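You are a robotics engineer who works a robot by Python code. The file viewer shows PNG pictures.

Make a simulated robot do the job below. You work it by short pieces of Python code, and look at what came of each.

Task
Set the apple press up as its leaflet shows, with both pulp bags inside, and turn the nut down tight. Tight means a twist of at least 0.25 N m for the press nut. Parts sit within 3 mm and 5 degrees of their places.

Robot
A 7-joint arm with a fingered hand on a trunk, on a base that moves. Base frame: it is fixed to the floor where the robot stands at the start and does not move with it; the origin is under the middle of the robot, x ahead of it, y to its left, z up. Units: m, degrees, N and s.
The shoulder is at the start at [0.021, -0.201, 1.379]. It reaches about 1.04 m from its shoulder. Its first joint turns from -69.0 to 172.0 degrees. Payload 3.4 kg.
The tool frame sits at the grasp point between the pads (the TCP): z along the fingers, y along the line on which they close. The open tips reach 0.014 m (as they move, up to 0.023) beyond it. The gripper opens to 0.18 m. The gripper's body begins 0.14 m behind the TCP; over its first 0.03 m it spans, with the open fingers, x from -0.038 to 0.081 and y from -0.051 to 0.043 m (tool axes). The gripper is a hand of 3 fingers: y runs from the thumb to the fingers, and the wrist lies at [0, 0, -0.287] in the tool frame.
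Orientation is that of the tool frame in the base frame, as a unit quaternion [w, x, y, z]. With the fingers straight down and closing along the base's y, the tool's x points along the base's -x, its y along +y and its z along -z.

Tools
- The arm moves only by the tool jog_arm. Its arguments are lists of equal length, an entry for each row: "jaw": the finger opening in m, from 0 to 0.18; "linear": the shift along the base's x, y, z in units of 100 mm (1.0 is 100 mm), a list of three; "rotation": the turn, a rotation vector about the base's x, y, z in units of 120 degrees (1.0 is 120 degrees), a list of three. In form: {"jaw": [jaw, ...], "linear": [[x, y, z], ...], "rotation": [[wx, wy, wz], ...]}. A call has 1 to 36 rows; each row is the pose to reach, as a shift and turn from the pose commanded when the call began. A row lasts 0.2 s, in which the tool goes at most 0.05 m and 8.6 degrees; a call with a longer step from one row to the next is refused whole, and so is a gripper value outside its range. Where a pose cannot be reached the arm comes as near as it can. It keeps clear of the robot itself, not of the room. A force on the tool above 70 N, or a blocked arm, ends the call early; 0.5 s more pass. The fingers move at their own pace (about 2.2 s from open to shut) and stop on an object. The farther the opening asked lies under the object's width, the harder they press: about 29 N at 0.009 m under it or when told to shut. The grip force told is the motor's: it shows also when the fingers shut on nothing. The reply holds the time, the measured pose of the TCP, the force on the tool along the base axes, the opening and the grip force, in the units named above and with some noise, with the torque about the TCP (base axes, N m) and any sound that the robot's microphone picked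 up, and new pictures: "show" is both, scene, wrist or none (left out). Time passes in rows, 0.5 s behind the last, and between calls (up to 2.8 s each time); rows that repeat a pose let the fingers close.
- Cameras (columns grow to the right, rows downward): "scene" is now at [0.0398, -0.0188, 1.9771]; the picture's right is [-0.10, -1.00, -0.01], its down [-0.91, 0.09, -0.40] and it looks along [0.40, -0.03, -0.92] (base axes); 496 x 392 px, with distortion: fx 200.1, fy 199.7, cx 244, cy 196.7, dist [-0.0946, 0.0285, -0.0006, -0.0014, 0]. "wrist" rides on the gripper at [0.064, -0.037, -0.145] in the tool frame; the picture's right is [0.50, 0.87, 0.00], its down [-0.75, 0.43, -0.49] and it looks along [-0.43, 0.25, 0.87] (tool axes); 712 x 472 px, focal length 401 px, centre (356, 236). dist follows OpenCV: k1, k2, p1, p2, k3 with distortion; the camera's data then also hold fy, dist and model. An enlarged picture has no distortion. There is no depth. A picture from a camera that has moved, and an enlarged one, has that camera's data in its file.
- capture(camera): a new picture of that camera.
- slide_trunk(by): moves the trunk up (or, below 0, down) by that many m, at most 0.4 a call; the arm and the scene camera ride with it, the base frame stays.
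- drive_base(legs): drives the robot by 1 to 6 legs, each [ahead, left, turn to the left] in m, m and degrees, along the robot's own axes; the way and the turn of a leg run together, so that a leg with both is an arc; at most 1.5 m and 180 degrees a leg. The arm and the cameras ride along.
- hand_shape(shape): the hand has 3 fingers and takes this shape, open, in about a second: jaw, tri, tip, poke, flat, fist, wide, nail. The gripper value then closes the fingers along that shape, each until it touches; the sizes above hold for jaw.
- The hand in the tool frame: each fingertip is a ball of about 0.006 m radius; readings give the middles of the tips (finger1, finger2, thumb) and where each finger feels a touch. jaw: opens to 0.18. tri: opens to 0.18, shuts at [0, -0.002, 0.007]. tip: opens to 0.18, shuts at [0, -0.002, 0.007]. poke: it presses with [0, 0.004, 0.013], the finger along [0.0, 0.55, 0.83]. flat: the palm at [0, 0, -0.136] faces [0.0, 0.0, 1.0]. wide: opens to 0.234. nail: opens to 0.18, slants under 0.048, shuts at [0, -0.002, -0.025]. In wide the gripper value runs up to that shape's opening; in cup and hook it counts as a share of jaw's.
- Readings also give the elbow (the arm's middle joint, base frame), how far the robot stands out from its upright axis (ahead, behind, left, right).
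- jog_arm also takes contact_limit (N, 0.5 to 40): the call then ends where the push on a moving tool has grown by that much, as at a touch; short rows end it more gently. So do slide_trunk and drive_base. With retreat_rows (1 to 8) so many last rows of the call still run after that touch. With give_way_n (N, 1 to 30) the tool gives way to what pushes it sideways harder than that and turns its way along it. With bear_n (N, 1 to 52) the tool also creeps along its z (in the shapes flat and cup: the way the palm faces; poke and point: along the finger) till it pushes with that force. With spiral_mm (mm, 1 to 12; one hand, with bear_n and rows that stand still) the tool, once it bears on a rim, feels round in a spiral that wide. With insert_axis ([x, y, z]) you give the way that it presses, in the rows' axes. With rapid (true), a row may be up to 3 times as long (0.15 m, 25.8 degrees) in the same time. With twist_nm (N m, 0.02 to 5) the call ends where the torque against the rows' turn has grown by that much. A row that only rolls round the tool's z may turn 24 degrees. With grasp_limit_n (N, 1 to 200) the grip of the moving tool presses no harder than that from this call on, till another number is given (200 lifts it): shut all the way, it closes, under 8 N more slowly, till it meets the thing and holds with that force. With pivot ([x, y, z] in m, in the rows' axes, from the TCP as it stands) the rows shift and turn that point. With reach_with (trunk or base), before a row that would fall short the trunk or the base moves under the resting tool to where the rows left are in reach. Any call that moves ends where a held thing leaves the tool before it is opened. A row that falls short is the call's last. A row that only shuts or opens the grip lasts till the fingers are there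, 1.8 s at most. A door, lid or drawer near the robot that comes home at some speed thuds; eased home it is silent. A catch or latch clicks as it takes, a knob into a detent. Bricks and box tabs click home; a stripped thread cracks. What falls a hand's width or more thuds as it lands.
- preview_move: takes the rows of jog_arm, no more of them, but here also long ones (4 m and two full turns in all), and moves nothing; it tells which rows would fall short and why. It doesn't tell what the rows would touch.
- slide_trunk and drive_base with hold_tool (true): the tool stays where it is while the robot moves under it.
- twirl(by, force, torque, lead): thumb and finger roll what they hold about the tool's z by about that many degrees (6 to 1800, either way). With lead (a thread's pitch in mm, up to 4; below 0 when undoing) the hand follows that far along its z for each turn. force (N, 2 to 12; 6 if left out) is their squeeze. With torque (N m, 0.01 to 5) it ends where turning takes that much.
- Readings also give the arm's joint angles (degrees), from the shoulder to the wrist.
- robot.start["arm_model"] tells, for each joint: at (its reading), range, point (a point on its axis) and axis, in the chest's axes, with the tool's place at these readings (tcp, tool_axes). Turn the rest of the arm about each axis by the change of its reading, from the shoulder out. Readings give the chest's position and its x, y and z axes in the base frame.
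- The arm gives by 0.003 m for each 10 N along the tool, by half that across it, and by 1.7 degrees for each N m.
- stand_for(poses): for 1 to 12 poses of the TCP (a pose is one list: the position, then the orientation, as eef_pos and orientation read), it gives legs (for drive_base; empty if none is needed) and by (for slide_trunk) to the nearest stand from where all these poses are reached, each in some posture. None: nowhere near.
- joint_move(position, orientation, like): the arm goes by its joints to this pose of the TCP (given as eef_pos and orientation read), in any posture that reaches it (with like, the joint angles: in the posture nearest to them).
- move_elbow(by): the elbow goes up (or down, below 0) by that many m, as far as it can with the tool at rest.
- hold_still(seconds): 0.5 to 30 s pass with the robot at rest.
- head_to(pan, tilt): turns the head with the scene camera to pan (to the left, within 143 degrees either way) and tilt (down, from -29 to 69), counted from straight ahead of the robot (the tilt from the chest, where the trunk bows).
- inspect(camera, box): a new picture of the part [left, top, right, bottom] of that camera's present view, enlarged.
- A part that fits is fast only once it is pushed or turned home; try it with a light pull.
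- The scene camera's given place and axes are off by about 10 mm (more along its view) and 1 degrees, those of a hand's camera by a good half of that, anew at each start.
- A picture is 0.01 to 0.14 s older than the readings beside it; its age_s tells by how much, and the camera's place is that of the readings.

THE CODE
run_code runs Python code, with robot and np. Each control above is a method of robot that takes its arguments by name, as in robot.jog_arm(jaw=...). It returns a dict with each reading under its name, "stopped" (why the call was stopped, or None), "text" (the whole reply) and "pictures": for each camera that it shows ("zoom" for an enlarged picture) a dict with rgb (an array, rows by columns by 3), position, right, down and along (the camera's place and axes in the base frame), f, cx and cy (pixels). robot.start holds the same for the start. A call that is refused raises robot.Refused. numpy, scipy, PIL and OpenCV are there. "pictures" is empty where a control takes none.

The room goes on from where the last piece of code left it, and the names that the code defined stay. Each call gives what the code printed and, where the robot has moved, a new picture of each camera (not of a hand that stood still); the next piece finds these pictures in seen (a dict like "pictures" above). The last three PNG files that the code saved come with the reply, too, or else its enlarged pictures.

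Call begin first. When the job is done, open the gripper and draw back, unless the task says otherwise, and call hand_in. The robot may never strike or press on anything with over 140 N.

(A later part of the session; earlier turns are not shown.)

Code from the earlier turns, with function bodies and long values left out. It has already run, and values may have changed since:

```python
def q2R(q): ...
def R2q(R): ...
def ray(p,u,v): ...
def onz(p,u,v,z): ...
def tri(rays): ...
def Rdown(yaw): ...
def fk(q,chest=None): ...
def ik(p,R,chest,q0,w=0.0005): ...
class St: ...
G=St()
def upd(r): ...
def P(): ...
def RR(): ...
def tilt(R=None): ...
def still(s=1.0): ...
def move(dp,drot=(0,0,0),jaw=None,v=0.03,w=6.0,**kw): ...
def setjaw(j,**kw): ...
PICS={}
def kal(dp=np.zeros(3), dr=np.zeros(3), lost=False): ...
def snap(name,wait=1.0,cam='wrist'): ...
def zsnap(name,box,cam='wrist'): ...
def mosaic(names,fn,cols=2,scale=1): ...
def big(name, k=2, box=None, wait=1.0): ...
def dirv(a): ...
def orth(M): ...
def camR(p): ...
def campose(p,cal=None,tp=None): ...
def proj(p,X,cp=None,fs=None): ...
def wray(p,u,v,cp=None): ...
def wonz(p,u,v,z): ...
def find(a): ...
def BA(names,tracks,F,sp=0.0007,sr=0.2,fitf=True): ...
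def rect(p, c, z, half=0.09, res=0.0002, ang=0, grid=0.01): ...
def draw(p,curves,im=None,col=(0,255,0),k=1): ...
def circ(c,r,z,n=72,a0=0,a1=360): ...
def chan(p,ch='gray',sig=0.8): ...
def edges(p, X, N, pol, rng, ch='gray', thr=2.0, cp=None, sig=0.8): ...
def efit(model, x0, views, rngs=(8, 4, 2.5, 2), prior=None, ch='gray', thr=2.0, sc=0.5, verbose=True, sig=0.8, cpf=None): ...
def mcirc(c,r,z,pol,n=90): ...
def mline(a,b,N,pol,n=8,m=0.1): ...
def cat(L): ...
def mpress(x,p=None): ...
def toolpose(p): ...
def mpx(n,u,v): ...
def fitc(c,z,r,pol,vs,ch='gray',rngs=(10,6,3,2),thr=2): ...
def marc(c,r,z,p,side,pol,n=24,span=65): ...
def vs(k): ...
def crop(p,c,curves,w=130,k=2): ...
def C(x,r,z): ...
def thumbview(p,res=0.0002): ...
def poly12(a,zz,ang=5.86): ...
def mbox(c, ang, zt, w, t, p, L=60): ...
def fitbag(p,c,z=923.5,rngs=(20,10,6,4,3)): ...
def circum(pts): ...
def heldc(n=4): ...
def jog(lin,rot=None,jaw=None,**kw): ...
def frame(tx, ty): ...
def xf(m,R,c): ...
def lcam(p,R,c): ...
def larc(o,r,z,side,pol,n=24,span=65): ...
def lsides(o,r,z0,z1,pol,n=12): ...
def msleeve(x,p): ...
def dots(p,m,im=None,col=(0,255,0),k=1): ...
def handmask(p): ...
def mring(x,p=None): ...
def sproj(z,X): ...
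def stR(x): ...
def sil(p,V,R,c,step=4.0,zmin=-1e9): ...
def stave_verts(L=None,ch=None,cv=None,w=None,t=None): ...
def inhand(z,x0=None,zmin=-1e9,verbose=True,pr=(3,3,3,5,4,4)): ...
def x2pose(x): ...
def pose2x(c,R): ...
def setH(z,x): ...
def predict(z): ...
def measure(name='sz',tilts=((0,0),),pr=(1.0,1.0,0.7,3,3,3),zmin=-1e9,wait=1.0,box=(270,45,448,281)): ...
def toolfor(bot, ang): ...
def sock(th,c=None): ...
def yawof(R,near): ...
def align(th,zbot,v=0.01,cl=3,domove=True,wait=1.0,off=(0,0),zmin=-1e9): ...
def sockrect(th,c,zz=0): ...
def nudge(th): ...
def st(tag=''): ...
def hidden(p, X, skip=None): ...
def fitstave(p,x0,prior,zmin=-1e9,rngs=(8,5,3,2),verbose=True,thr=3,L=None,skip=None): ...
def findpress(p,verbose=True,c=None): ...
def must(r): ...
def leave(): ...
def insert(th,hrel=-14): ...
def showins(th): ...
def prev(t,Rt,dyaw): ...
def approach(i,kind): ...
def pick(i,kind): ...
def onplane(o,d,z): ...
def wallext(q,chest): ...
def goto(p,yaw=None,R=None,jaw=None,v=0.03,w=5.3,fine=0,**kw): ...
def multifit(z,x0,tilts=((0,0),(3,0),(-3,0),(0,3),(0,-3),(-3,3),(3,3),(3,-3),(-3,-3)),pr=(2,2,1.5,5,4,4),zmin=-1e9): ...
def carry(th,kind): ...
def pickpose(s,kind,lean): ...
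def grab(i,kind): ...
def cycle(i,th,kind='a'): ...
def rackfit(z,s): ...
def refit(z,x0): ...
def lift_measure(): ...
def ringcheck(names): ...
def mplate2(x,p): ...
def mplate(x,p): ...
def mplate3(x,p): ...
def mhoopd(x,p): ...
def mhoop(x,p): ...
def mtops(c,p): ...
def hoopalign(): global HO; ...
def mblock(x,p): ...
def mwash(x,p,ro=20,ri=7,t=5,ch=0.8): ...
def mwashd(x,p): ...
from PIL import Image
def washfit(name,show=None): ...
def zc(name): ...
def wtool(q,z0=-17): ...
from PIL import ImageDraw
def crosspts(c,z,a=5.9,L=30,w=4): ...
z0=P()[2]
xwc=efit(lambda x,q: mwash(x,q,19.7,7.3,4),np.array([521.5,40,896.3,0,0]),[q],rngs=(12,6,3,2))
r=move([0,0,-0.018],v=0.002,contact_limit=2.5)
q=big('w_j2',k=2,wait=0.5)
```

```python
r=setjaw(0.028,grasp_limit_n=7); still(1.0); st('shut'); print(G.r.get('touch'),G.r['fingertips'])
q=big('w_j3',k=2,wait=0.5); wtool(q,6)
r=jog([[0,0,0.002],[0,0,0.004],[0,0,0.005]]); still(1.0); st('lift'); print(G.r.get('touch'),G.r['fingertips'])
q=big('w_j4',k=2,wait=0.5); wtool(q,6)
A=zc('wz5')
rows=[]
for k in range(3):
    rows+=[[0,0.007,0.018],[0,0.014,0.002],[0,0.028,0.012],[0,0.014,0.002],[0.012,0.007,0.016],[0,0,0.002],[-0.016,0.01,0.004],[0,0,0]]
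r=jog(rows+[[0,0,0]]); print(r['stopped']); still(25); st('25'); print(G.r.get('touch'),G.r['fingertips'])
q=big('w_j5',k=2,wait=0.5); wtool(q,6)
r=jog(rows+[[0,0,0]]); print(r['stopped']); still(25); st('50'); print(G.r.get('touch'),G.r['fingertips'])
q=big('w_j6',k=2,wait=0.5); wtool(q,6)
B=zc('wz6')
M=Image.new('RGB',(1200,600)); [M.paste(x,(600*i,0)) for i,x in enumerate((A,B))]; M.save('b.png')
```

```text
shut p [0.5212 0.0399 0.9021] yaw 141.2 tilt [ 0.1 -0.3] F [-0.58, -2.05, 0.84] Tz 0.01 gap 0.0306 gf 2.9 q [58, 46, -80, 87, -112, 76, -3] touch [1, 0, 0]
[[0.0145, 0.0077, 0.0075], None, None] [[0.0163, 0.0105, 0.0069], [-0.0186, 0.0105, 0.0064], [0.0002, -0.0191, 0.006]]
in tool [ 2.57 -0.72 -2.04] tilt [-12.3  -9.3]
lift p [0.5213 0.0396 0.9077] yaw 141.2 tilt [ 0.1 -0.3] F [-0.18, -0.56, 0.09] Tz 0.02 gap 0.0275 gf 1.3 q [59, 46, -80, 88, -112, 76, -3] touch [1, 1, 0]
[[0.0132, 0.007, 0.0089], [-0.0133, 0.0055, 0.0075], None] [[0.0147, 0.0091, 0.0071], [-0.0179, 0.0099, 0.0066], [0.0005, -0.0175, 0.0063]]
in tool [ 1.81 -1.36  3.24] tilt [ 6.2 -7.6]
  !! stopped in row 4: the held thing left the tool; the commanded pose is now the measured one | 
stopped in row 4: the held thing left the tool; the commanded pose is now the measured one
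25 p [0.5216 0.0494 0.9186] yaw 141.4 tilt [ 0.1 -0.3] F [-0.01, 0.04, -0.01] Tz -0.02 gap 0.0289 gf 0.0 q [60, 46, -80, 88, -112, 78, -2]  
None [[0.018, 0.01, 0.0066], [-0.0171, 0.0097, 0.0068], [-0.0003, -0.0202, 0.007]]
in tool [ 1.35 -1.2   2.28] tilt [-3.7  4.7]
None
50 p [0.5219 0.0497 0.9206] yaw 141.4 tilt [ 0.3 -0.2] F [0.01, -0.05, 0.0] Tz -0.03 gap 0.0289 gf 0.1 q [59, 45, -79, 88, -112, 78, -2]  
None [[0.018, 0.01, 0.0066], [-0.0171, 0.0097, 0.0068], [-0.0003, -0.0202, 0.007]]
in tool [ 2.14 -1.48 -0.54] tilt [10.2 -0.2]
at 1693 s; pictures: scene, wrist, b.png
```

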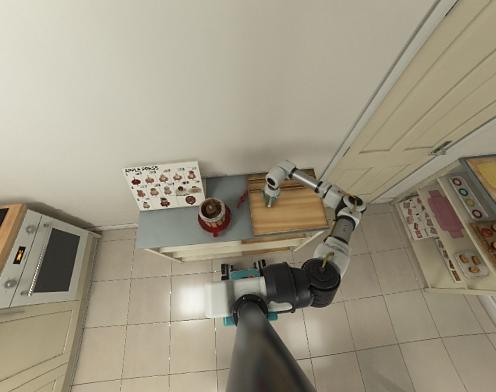

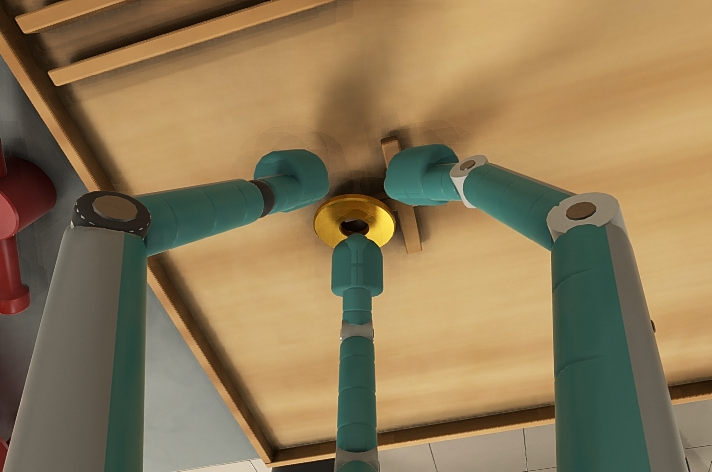

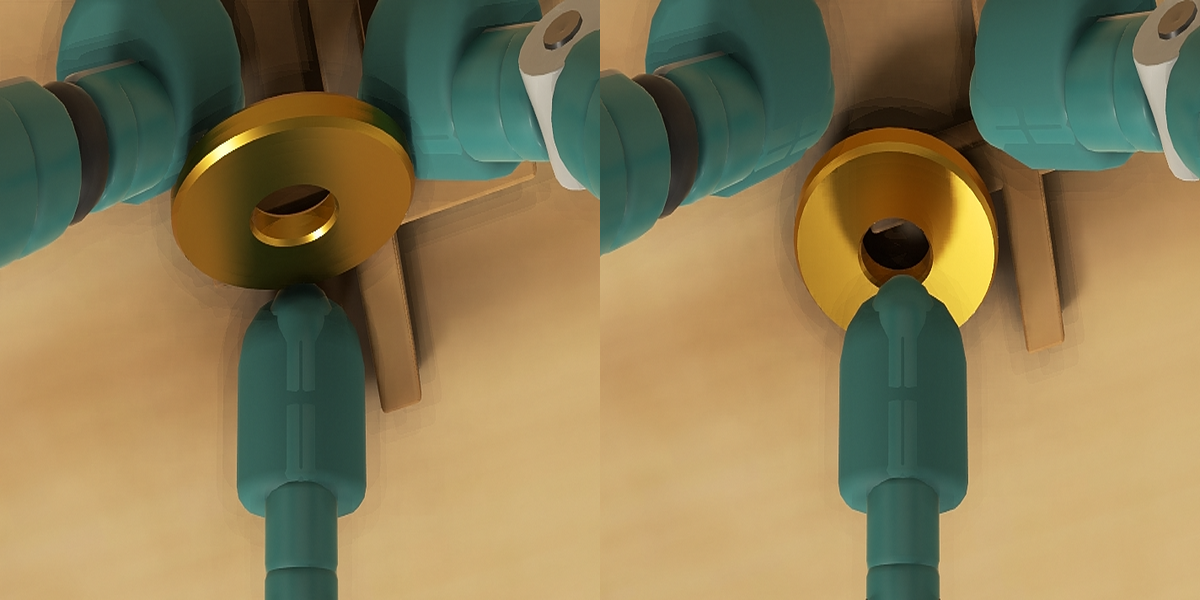

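```python
setjaw(0.06); must(goto([0.521,0.045,0.935],yaw=140.9,v=0.006)); still(1.0)
q=big('w_k1',k=2,wait=0.5); Image.fromarray(q['rgb']).save('a.png')
box=(560,240,880,560)
M=Image.new('RGB',(1920,640)); [M.paste(Image.fromarray(PICS[n]['rgb']).crop(box).resize((640,640),Image.LANCZOS),(640*i,0)) for i,n in enumerate(('w_j2','w_j3','w_j4'))]; M.save('b.png')
```

```text
at 1697 s; pictures: scene, wrist, a.png, b.png
```

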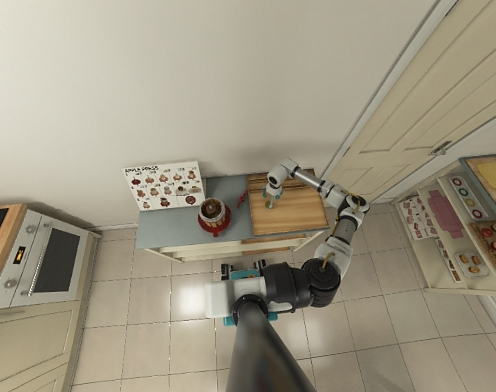

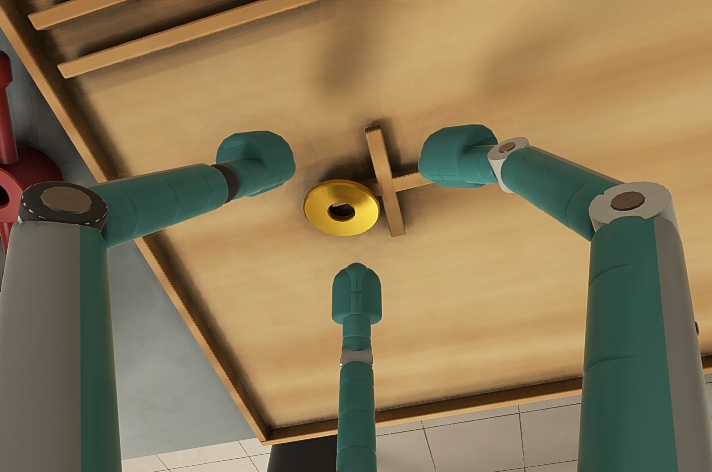

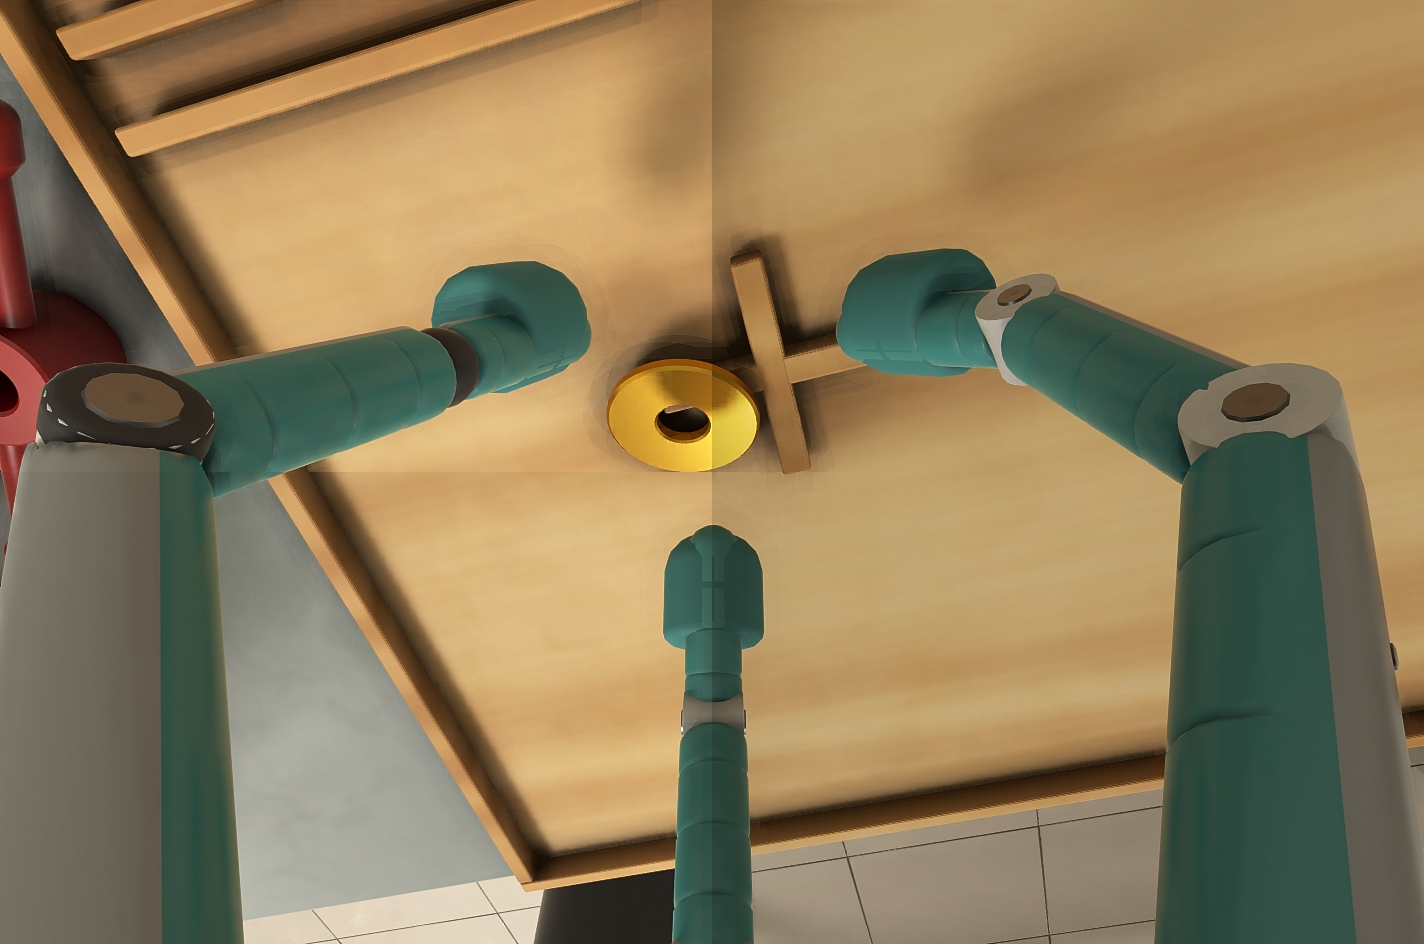

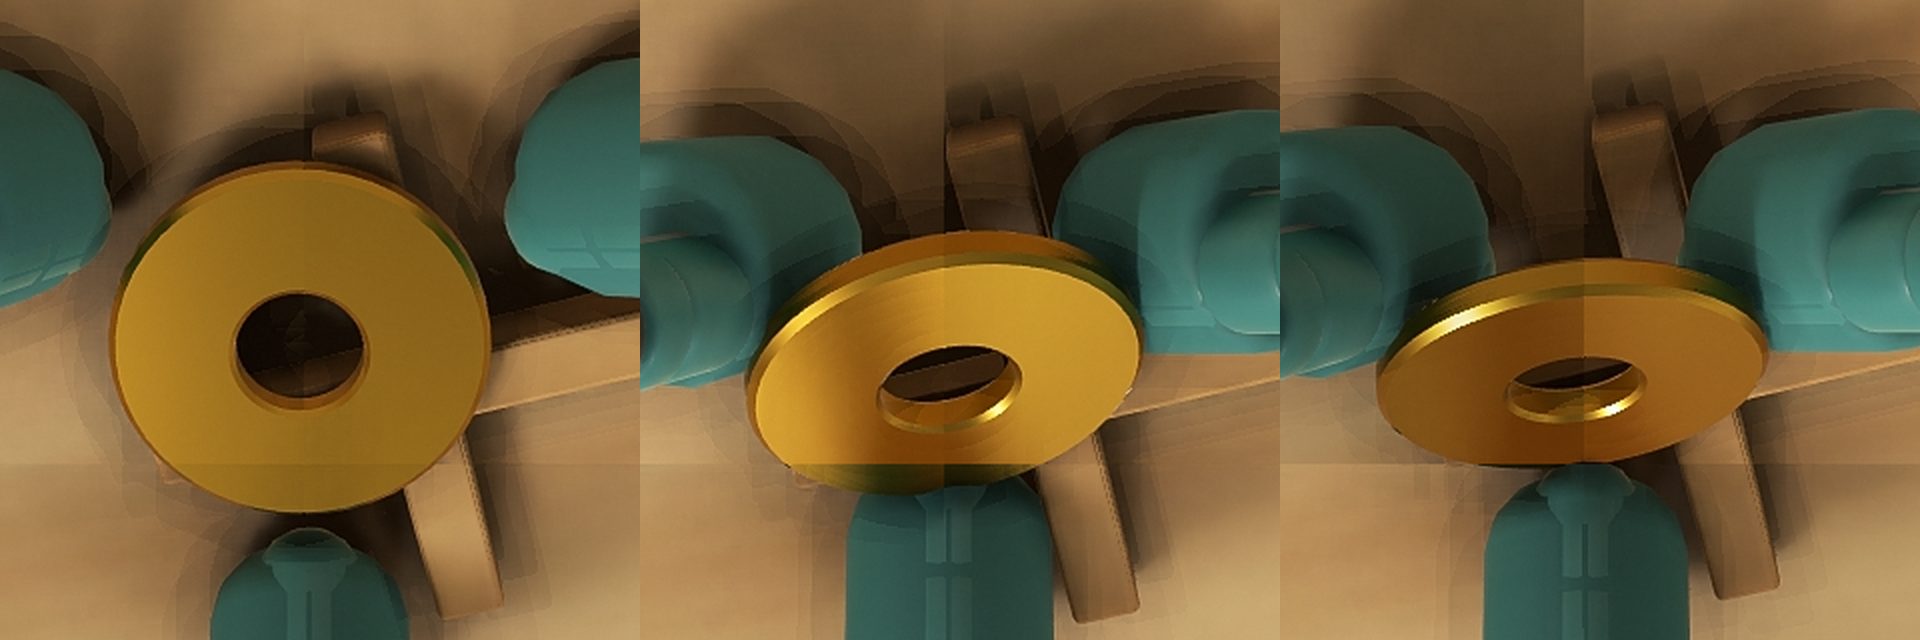

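```python
q=PICS['w_k1']
print(wonz(q,684,422,0.895))
best=None
for tx in(-20,):
  for ty in (0,8):
    c=wonz(q,684,422,0.894)*1000
    x=efit(lambda x,q: mwash(x,q,19.7,7.3,4),np.array([c[0],c[1],894,tx,ty]),[q],rngs=(10,6,3,2))
xk=x
im=Image.fromarray(q['rgb']); 
try:
    im=dots(q,mwash(xk,q,19.7,7.3,4),im)
except Exception as e: print(e)
A=im.crop((560,300,880,560)).resize((960,780),Image.LANCZOS)
p=PICS['w_j2']; tp=toolpose(p); im=Image.fromarray(p['rgb']); d=ImageDraw.Draw(im)
for t in [[0.026,0.015,0.0067],[-0.026,0.015,0.0067],[0.0,-0.030,0.0067]]:
    X=tp[0]+tp[1]@np.array(t); uv=np.ravel(proj(p,X)); dist=np.dot(X-np.array(p['position']),p['along']); rr=p['f']*0.006/dist
    d.ellipse([uv[0]-rr,uv[1]-rr,uv[0]+rr,uv[1]+rr],outline=(255,0,0))
B=im.crop((540,280,900,572)).resize((960,780),Image.LANCZOS)
M=Image.new('RGB',(1920,780)); M.paste(A,(0,0)); M.paste(B,(960,0)); M.save('b.png')
```

```text
[0.5041 0.0553 0.895 ]
fit [502.62  56.08 893.   -17.9    5.03] n 92/100 med 0.22 in 0.83
fit [502.65  56.08 893.05 -17.9    5.09] n 92/100 med 0.23 in 0.82
OpenCV(4.12.0) :-1: error: (-5:Bad argument) in function 'circle'
> Overload resolution failed:
>  - img is not a numpy array, neither a scalar
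>  - Expected Ptr<cv::UMat> for argument 'img'
at 1697 s; pictures: b.png
```

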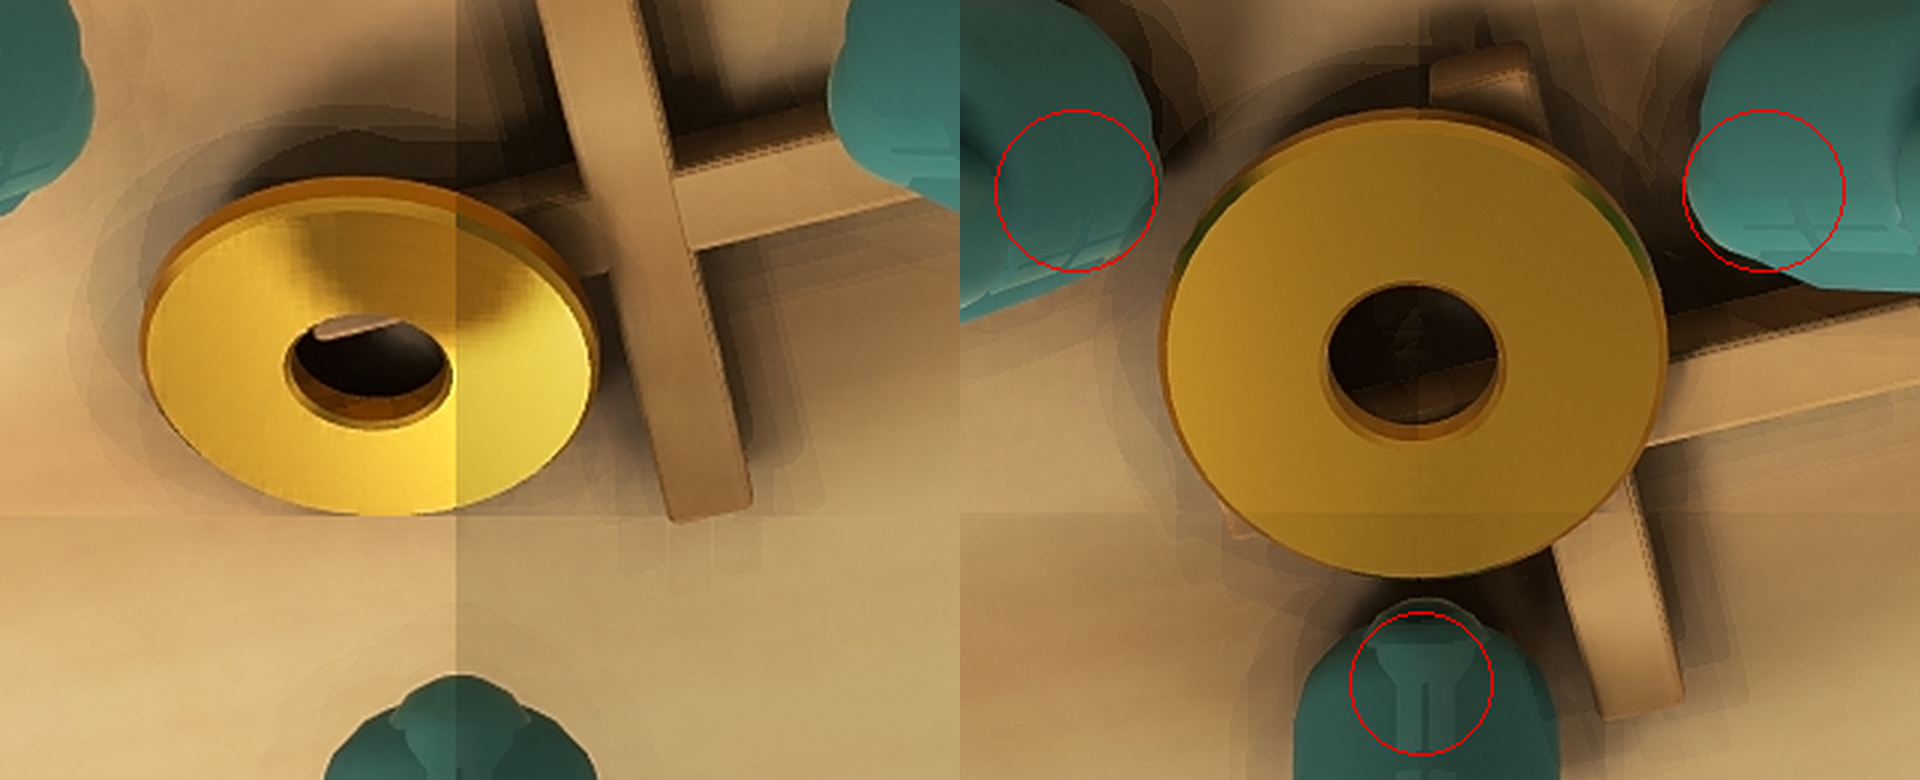

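```python
must(goto([0.5026,0.0561,0.945],yaw=140.9,v=0.006))
r=upd(robot.hand_shape(shape='poke')); G.jaw=0.18; still(1.0); st('poke'); print(G.r['text'])
q=big('w_k2',k=2,wait=0.5); Image.fromarray(q['rgb']).save('a.png')
```

```text
poke p [0.5043 0.0555 0.9467] yaw 140.6 tilt [ 0.2 -0.2] F [-0.55, 0.09, 0.07] Tz -0.01 gap 0.0 gf 0.1 q [60, 47, -78, 94, -111, 81, 2]  
clock: 1701.0
eef_pos: [0.5043, 0.0555, 0.9467]
orientation: [0.001, 0.941, -0.337, 0.002]
contact_force: [-0.7, 0.8, -0.4]
mean force: [-0.55, 0.09, 0.07]
torque: [-0.02, 0.0, -0.01]
finger_gap: 0.0
grasp_force: 0.1
shape: poke
fingertips: [[0.0136, 0.0078, -0.0471], [-0.0133, 0.0076, -0.0466], [-0.0004, 0.0004, 0.0083]]
joint angles: [60.2, 47.1, -78.3, 94.2, -111.2, 81.3, 1.7]
elbow: [0.3155, -0.235, 1.3035]
trunk travel left (down, up): [-0.545, -0.003]
robot x, y, heading: [-0.0003, 0.1958, 5.7]
stands out: [0.587, 0.273, 0.271, 0.546]
chest position: [0.0054, 0.19, 1.4391]
chest axes: [[0.9951, 0.0989, -0.0017], [-0.0989, 0.9951, 0.0044], [0.0021, -0.0042, 1.0]]
head pan, tilt: [-5.5, 66.3]
at 1701 s; pictures: scene, wrist, a.png
```

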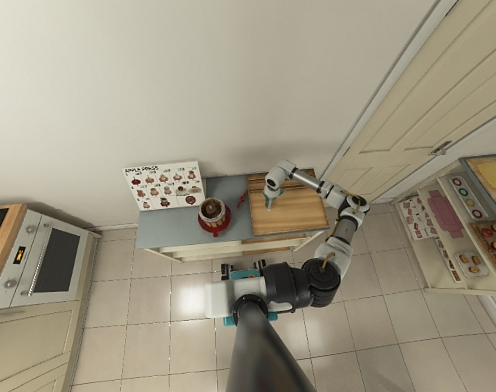

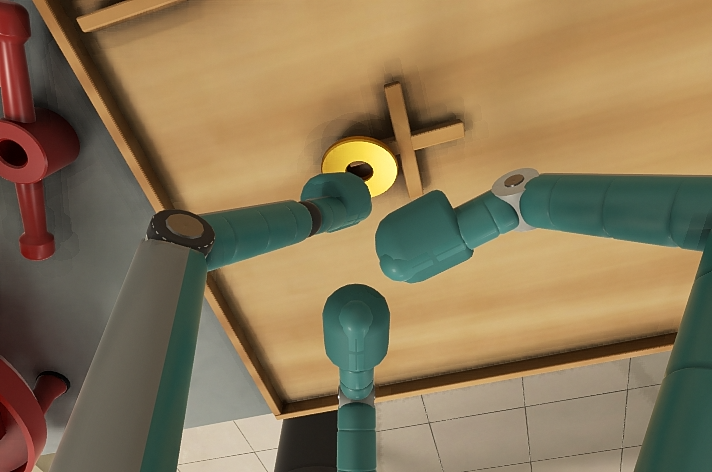

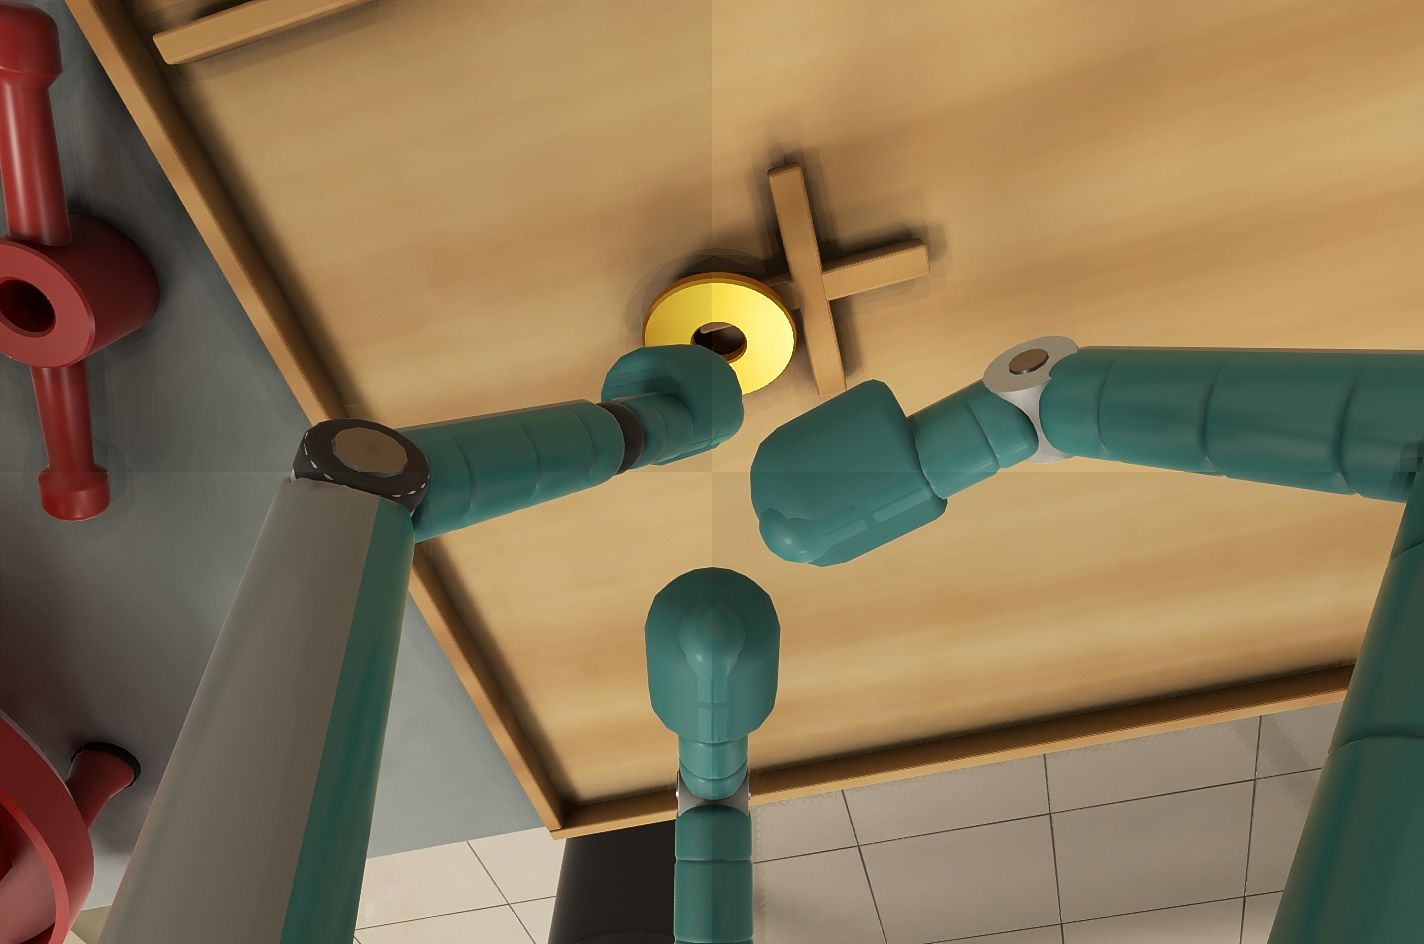

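```python
G.jaw=0.0
must(goto([0.5030,0.0561,0.918],yaw=140.9,v=0.005)); still(0.7)
r=move([0,0,-0.014],v=0.002,contact_limit=2.5); still(0.7); st('down'); print(G.r.get('touch'),G.r['fingertips'])
q=big('w_k3',k=2,wait=0.5); Image.fromarray(q['rgb']).crop((412,200,1012,600)).resize((1200,800),Image.LANCZOS).save('a.png')
```

```text
!! stopped in row 11: the force on the tool changed by as much as was asked; the commanded pose now lies on the row's line, as far along as the tool got | 
down p [0.5018 0.0552 0.9106] yaw 140.6 tilt [ 0.2 -0.2] F [-1.85, -0.99, 0.58] Tz -0.02 gap 0.0 gf 0.1 q [58, 46, -79, 91, -113, 78, 1] touch [0, 0, 1]
[None, None, [0.0039, -0.0018, 0.014]] [[0.0136, 0.0078, -0.0471], [-0.0133, 0.0076, -0.0466], [0.0004, 0.0002, 0.0077]]
at 1708 s; pictures: scene, wrist, a.png
```

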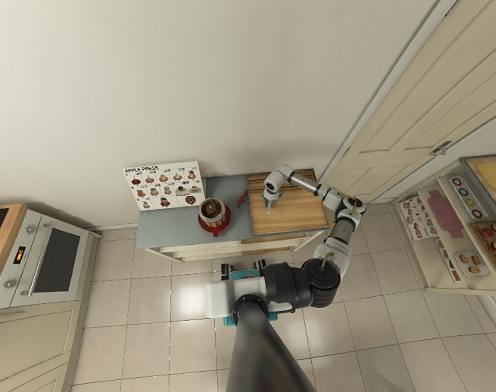

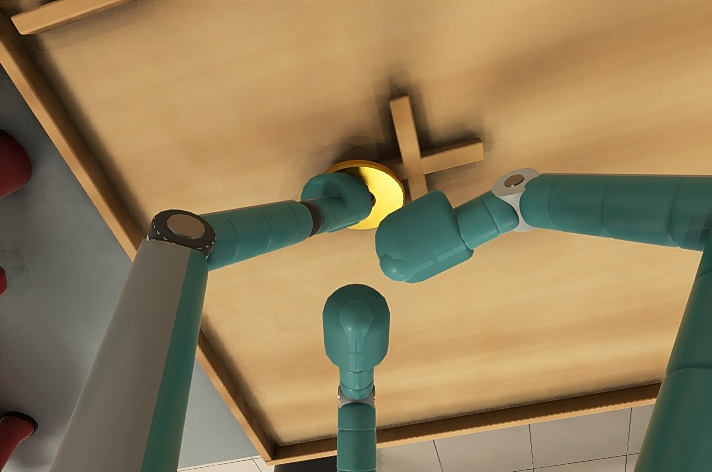

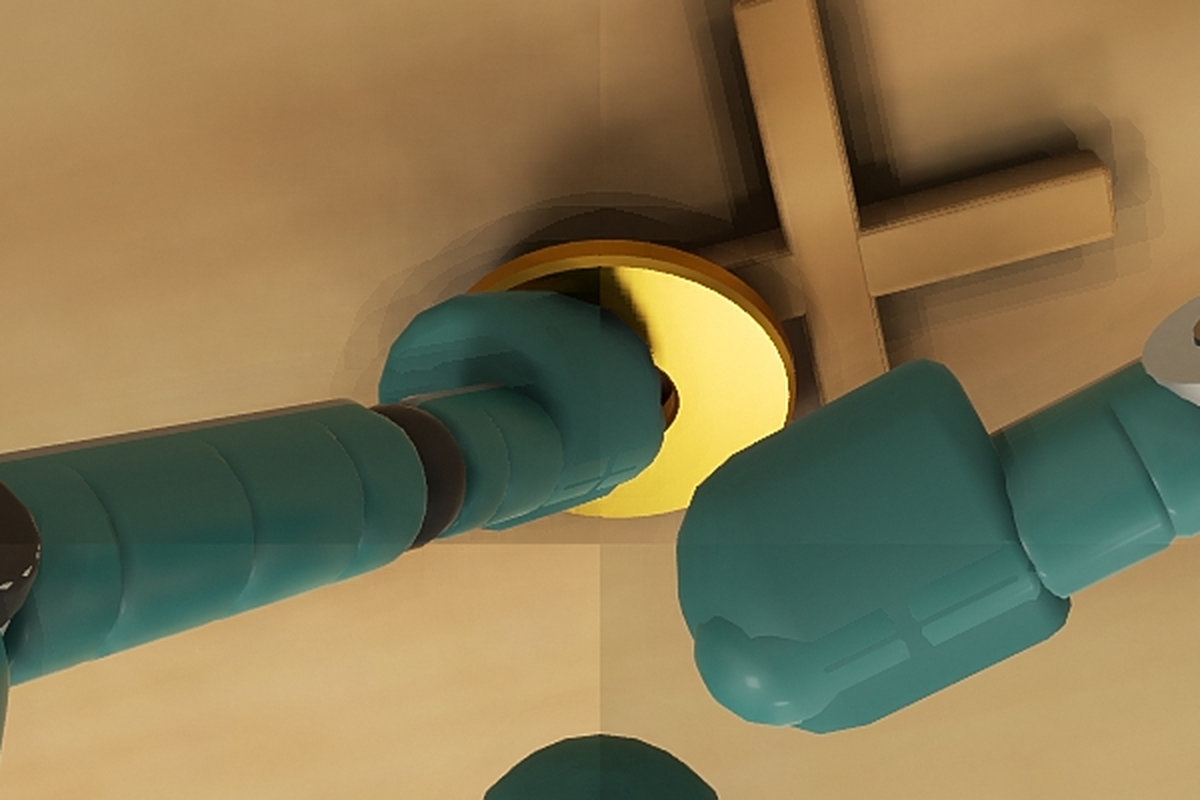

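```python
ims=[]
for k,(ang,dd) in enumerate([(150,0.003),(140,0.007),(125,0.008),(115,0.008)]):
    d=dirv(ang); r=move([d[0]*dd,d[1]*dd,0],v=0.002); still(0.5)
    dz=max(0.9055-P()[2],-0.004)
    if dz<-0.0004: r=move([0,0,dz],v=0.001,contact_limit=2); still(0.5)
    st(k); print(G.r.get('touch'))
    ims.append(Image.fromarray(robot.inspect(camera='wrist',box=[236,110,476,270])['pictures']['zoom']['rgb']).resize((720,480)))
M=Image.new('RGB',(1440,960)); [M.paste(x,(720*(i%2),480*(i//2))) for i,x in enumerate(ims)]; M.save('b.png')
```

```text
!! stopped in row 7: the force on the tool changed by as much as was asked; the commanded pose now lies on the row's line, as far along as the tool got | 
0 p [0.5015 0.0563 0.9086] yaw 140.6 tilt [ 0.2 -0.2] F [-0.14, -0.62, 0.09] Tz 0.03 gap 0.0 gf 0.0 q [57, 46, -79, 92, -113, 78, 1]  
None
1 p [0.4962 0.0628 0.9056] yaw 140.6 tilt [ 0.2 -0.2] F [0.09, -0.2, 1.28] Tz 0.05 gap 0.0 gf 0.1 q [57, 45, -80, 92, -114, 78, 2] touch [0, 0, 1]
[None, None, [0.0006, -0.0032, 0.0086]]
2 p [0.4904 0.0696 0.9055] yaw 140.6 tilt [ 0.2 -0.2] F [-0.01, -0.3, 0.61] Tz -0.01 gap 0.0 gf 0.0 q [57, 45, -80, 93, -114, 78, 3] touch [0, 0, 1]
[None, None, [-0.0009, -0.0023, 0.0086]]
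3 p [0.4864 0.0762 0.9047] yaw 140.6 tilt [ 0.2 -0.2] F [-0.19, 0.0, 0.43] Tz 0.01 gap 0.0 gf 0.0 q [57, 44, -80, 93, -115, 78, 4]  
None
at 1722 s; pictures: scene, wrist, b.png
```

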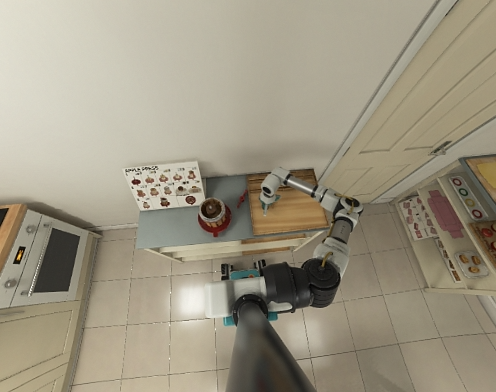

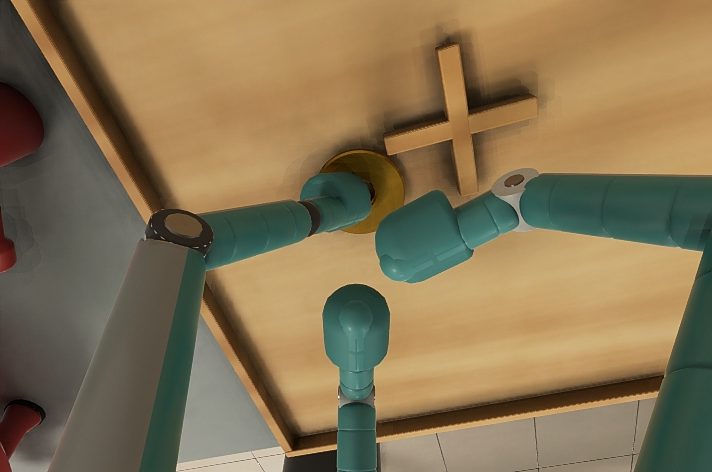

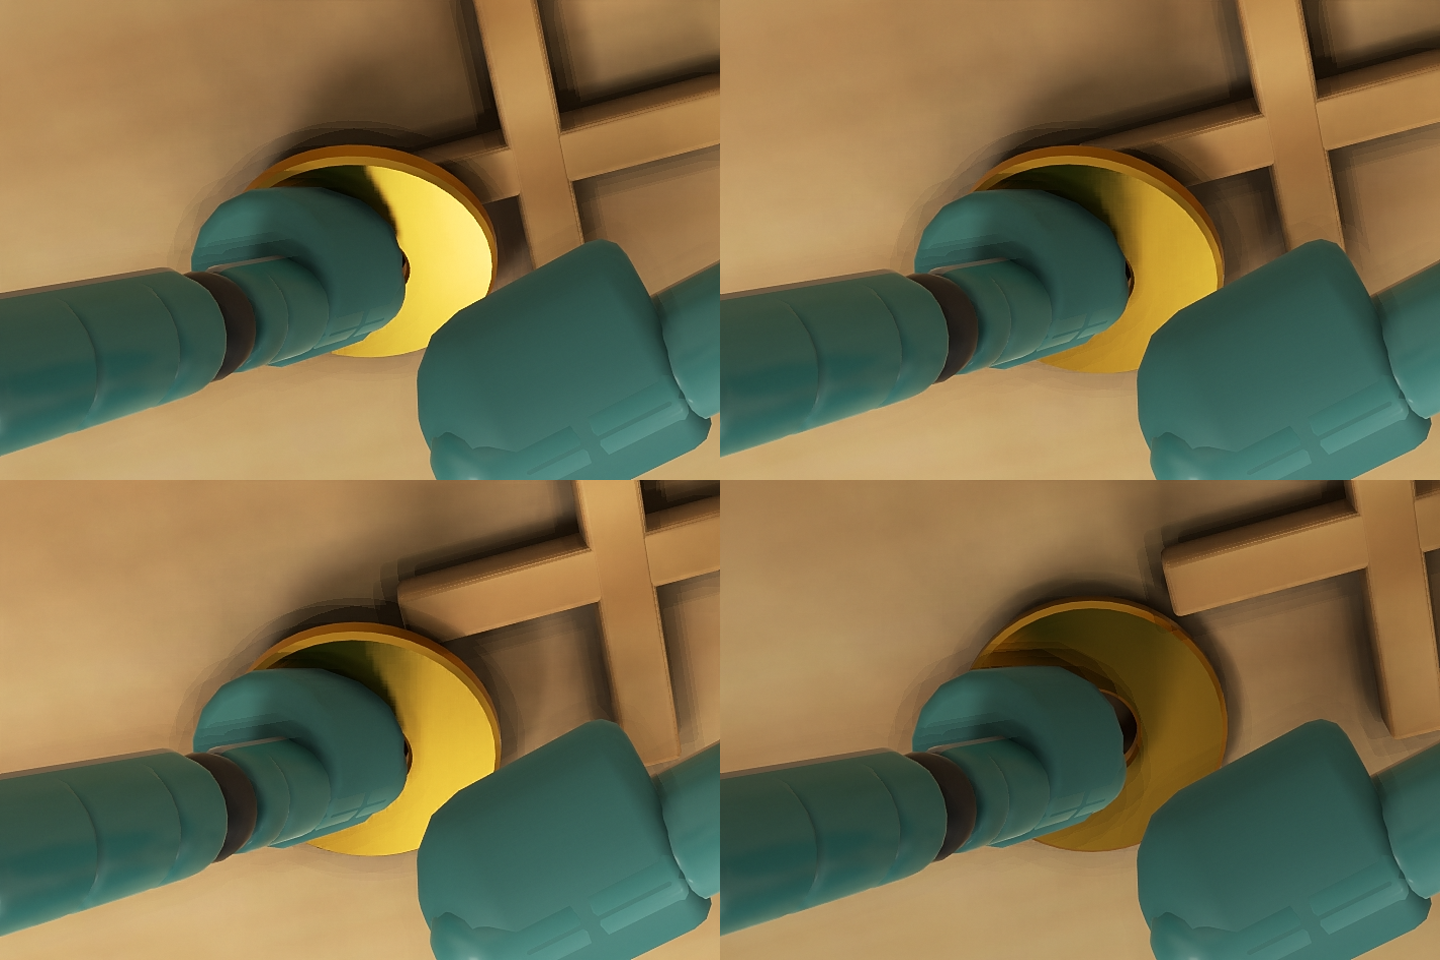

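```python
r=goto([0.490,0.102,0.9050],yaw=140.6,v=0.003); still(0.5); st('dragged')
r=move([0,-0.0015,0.001],v=0.002)
r=goto([0.490,0.100,0.945],yaw=140.9,v=0.005)
if r['stopped']: goto([0.490,0.100,0.945],yaw=140.9,v=0.005)
r=upd(robot.hand_shape(shape='nail')); G.jaw=0.18; setjaw(0.047)
must(goto([0.490,0.099,0.885],yaw=140.9,v=0.008)); still(1.0)
q=big('w_l1',k=2,wait=0.5); Image.fromarray(q['rgb']).save('a.png')
xwf=efit(lambda x,q: mwash(np.array([x[0],x[1],x[2],0,0]),q,19.7,7.3,4),np.array([490,99,888.0]),[q],rngs=(16,8,4,2))
```

```text
dragged p [0.4894 0.1009 0.904 ] yaw 140.8 tilt [0.  0.4] F [0.08, -0.14, 0.19] Tz -0.01 gap 0.0 gf 0.0 q [57, 41, -80, 92, -115, 79, 6] touch [0, 0, 1]
fit [486.17  98.69 887.85] n 97/100 med 0.60 in 0.75
at 1738 s; pictures: scene, wrist, a.png
```

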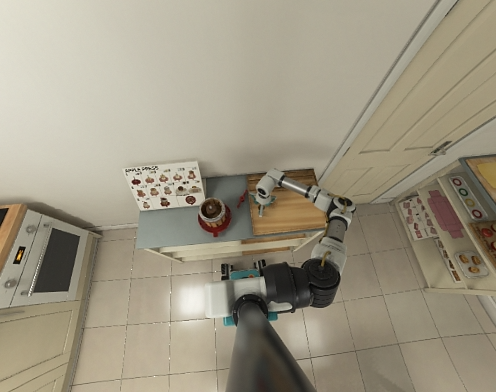

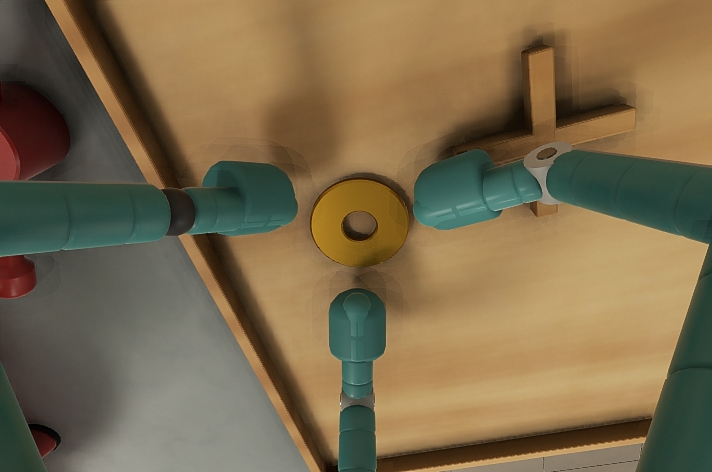

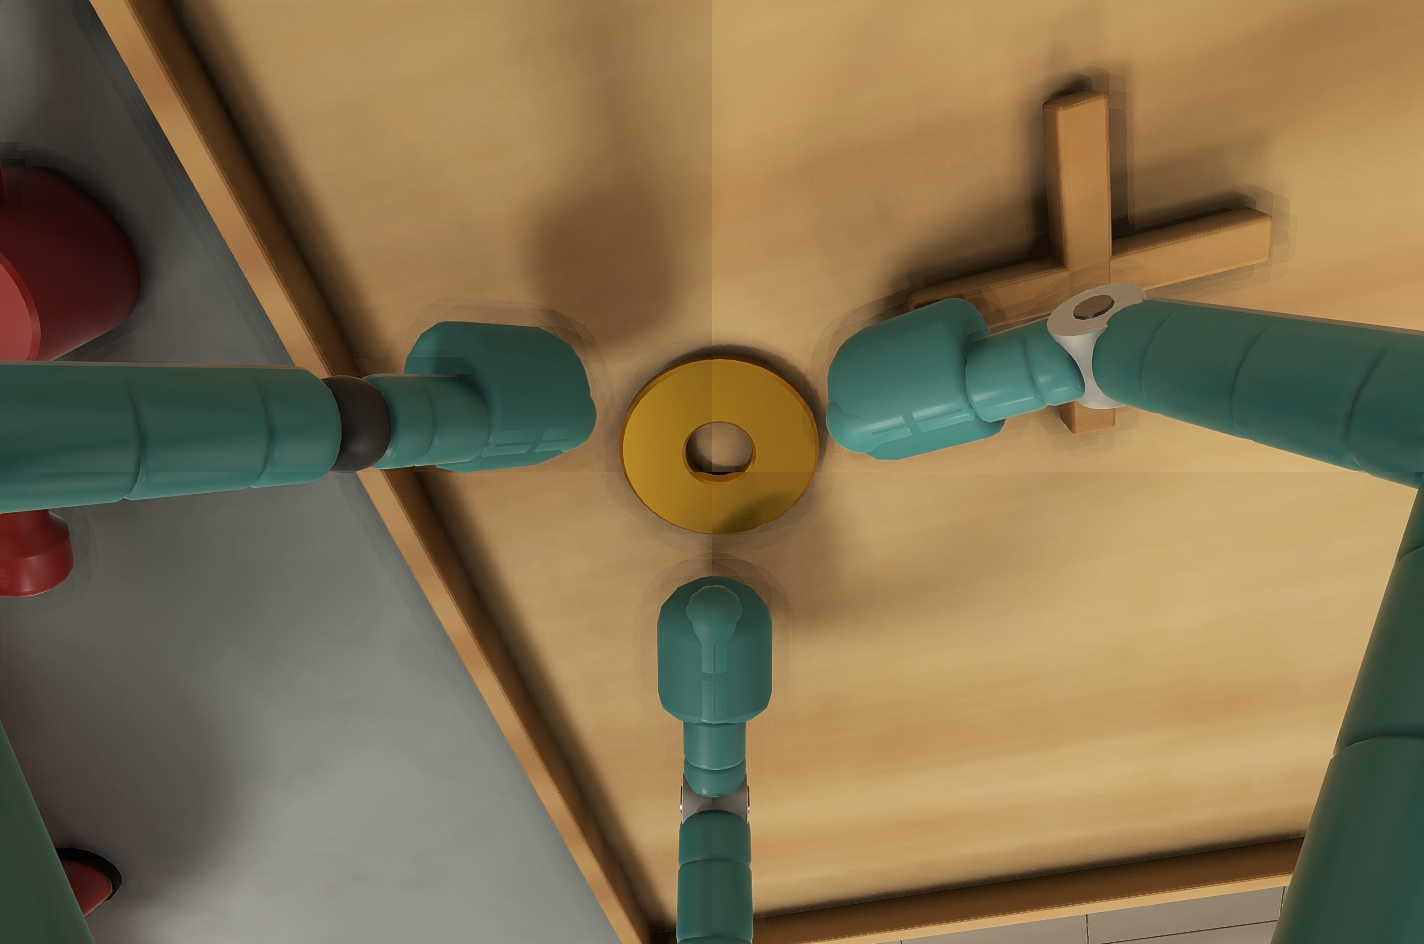

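```python
must(goto([0.4868,0.0987,0.875],yaw=125.9,v=0.003))
r=move([0,0,-0.007],v=0.002,contact_limit=3)
r=jog([[0,0,0]]*8,bear_n=4); kal(lost=True); st('bear'); print(G.r.get('touch'))
assert P()[2]<0.8725
r=jog([[0,0,0]]*10,jaw=0.0,bear_n=4,grasp_limit_n=5); print(r['stopped']); kal(lost=True); G.jaw=0.0; st('shut'); print(G.r.get('touch'),G.r['fingertips'])
z0=P()[2]
assert G.r['finger_gap']>0.03
must(jog([[0,0,0.005],[0,0,0.010],[0,0,0.014]]))
must(goto([0.5214,0.0392,z0+0.0135],yaw=140.9,v=0.012)); st('over')
r=move([0,0,-0.008],v=0.002,contact_limit=2); st('set'); print(G.r.get('touch'),G.r['fingertips'])
r=setjaw(0.046); still(0.7); st('open')
r=move([0,0,0.05],v=0.01); 
if r['stopped']: r=goto([P()[0],P()[1],0.931],yaw=140.9,v=0.01)
r=upd(robot.hand_shape(shape='tip')); G.jaw=0.18
setjaw(0.048); still(1.0); st('tip')
q=big('w_m1',k=2,wait=0.5); Image.fromarray(q['rgb']).save('a.png')
xwc=efit(lambda x,q: mwash(x,q,19.7,7.3,4),np.array([521.5,40,896.3,0,0]),[q],rngs=(12,6,3,2)); print(xwc)
```

```text
!! stopped in row 6: the force on the tool changed by as much as was asked; the commanded pose now lies on the row's line, as far along as the tool got | 
bear p [0.4863 0.0991 0.8707] yaw 126.2 tilt [-0.2  0.4] F [0.39, 0.02, 2.36] Tz -0.03 gap 0.0472 gf 0.1 q [53, 40, -78, 88, -118, 77, 18] touch [0, 0, 1]
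[None, None, [0.0004, -0.0288, -0.0182]]
None
shut p [0.4872 0.0981 0.8702] yaw 126.2 tilt [-0.3  0.3] F [0.07, -0.31, 4.17] Tz -0.03 gap 0.0339 gf 4.8 q [53, 40, -78, 88, -118, 77, 18] touch [1, 1, 1]
[[0.0157, 0.0111, -0.0202], [-0.0152, 0.0095, -0.0206], [-0.0003, -0.0196, -0.022]] [[0.0202, 0.0108, -0.0252], [-0.0187, 0.0107, -0.0253], [0.0003, -0.0219, -0.0278]]
over p [0.5208 0.0377 0.8829] yaw 140.6 tilt [0.1 0.1] F [0.4, 0.5, -0.2] Tz 0.01 gap 0.0332 gf 4.9 q [55, 45, -78, 85, -114, 75, -4] touch [1, 1, 1]
  !! stopped in row 6: the force on the tool changed by as much as was asked; the commanded pose now lies on the row's line, as far along as the tool got | 
set p [0.5204 0.039  0.88  ] yaw 140.6 tilt [0.1 0.1] F [-0.6, -0.1, -0.5] Tz -0.01 gap 0.0335 gf 5.2 q [55, 45, -78, 85, -114, 75, -4] touch [1, 1, 1]
[[0.0146, 0.0105, -0.02], [-0.0151, 0.0102, -0.0201], [-0.0027, -0.0223, -0.0184]] [[0.0207, 0.01, -0.0255], [-0.0188, 0.0084, -0.0248], [0.0003, -0.0233, -0.0259]]
open p [0.5212 0.0396 0.8818] yaw 140.6 tilt [0.1 0.1] F [0.36, 0.07, -0.3] Tz 0.0 gap 0.0453 gf 0.0 q [55, 45, -78, 85, -114, 75, -4]  
tip p [0.5207 0.039  0.9315] yaw 140.6 tilt [0.1 0.1] F [0.25, 0.05, 0.1] Tz 0.02 gap 0.0466 gf 0.0 q [58, 47, -77, 90, -112, 80, -2]  
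fit [521.24  41.73 896.44   0.31   2.97] n 95/100 med 0.36 in 0.81
[521.2365  41.7312 896.4438   0.3106   2.9658]
at 1759 s; pictures: scene, wrist, a.png
```

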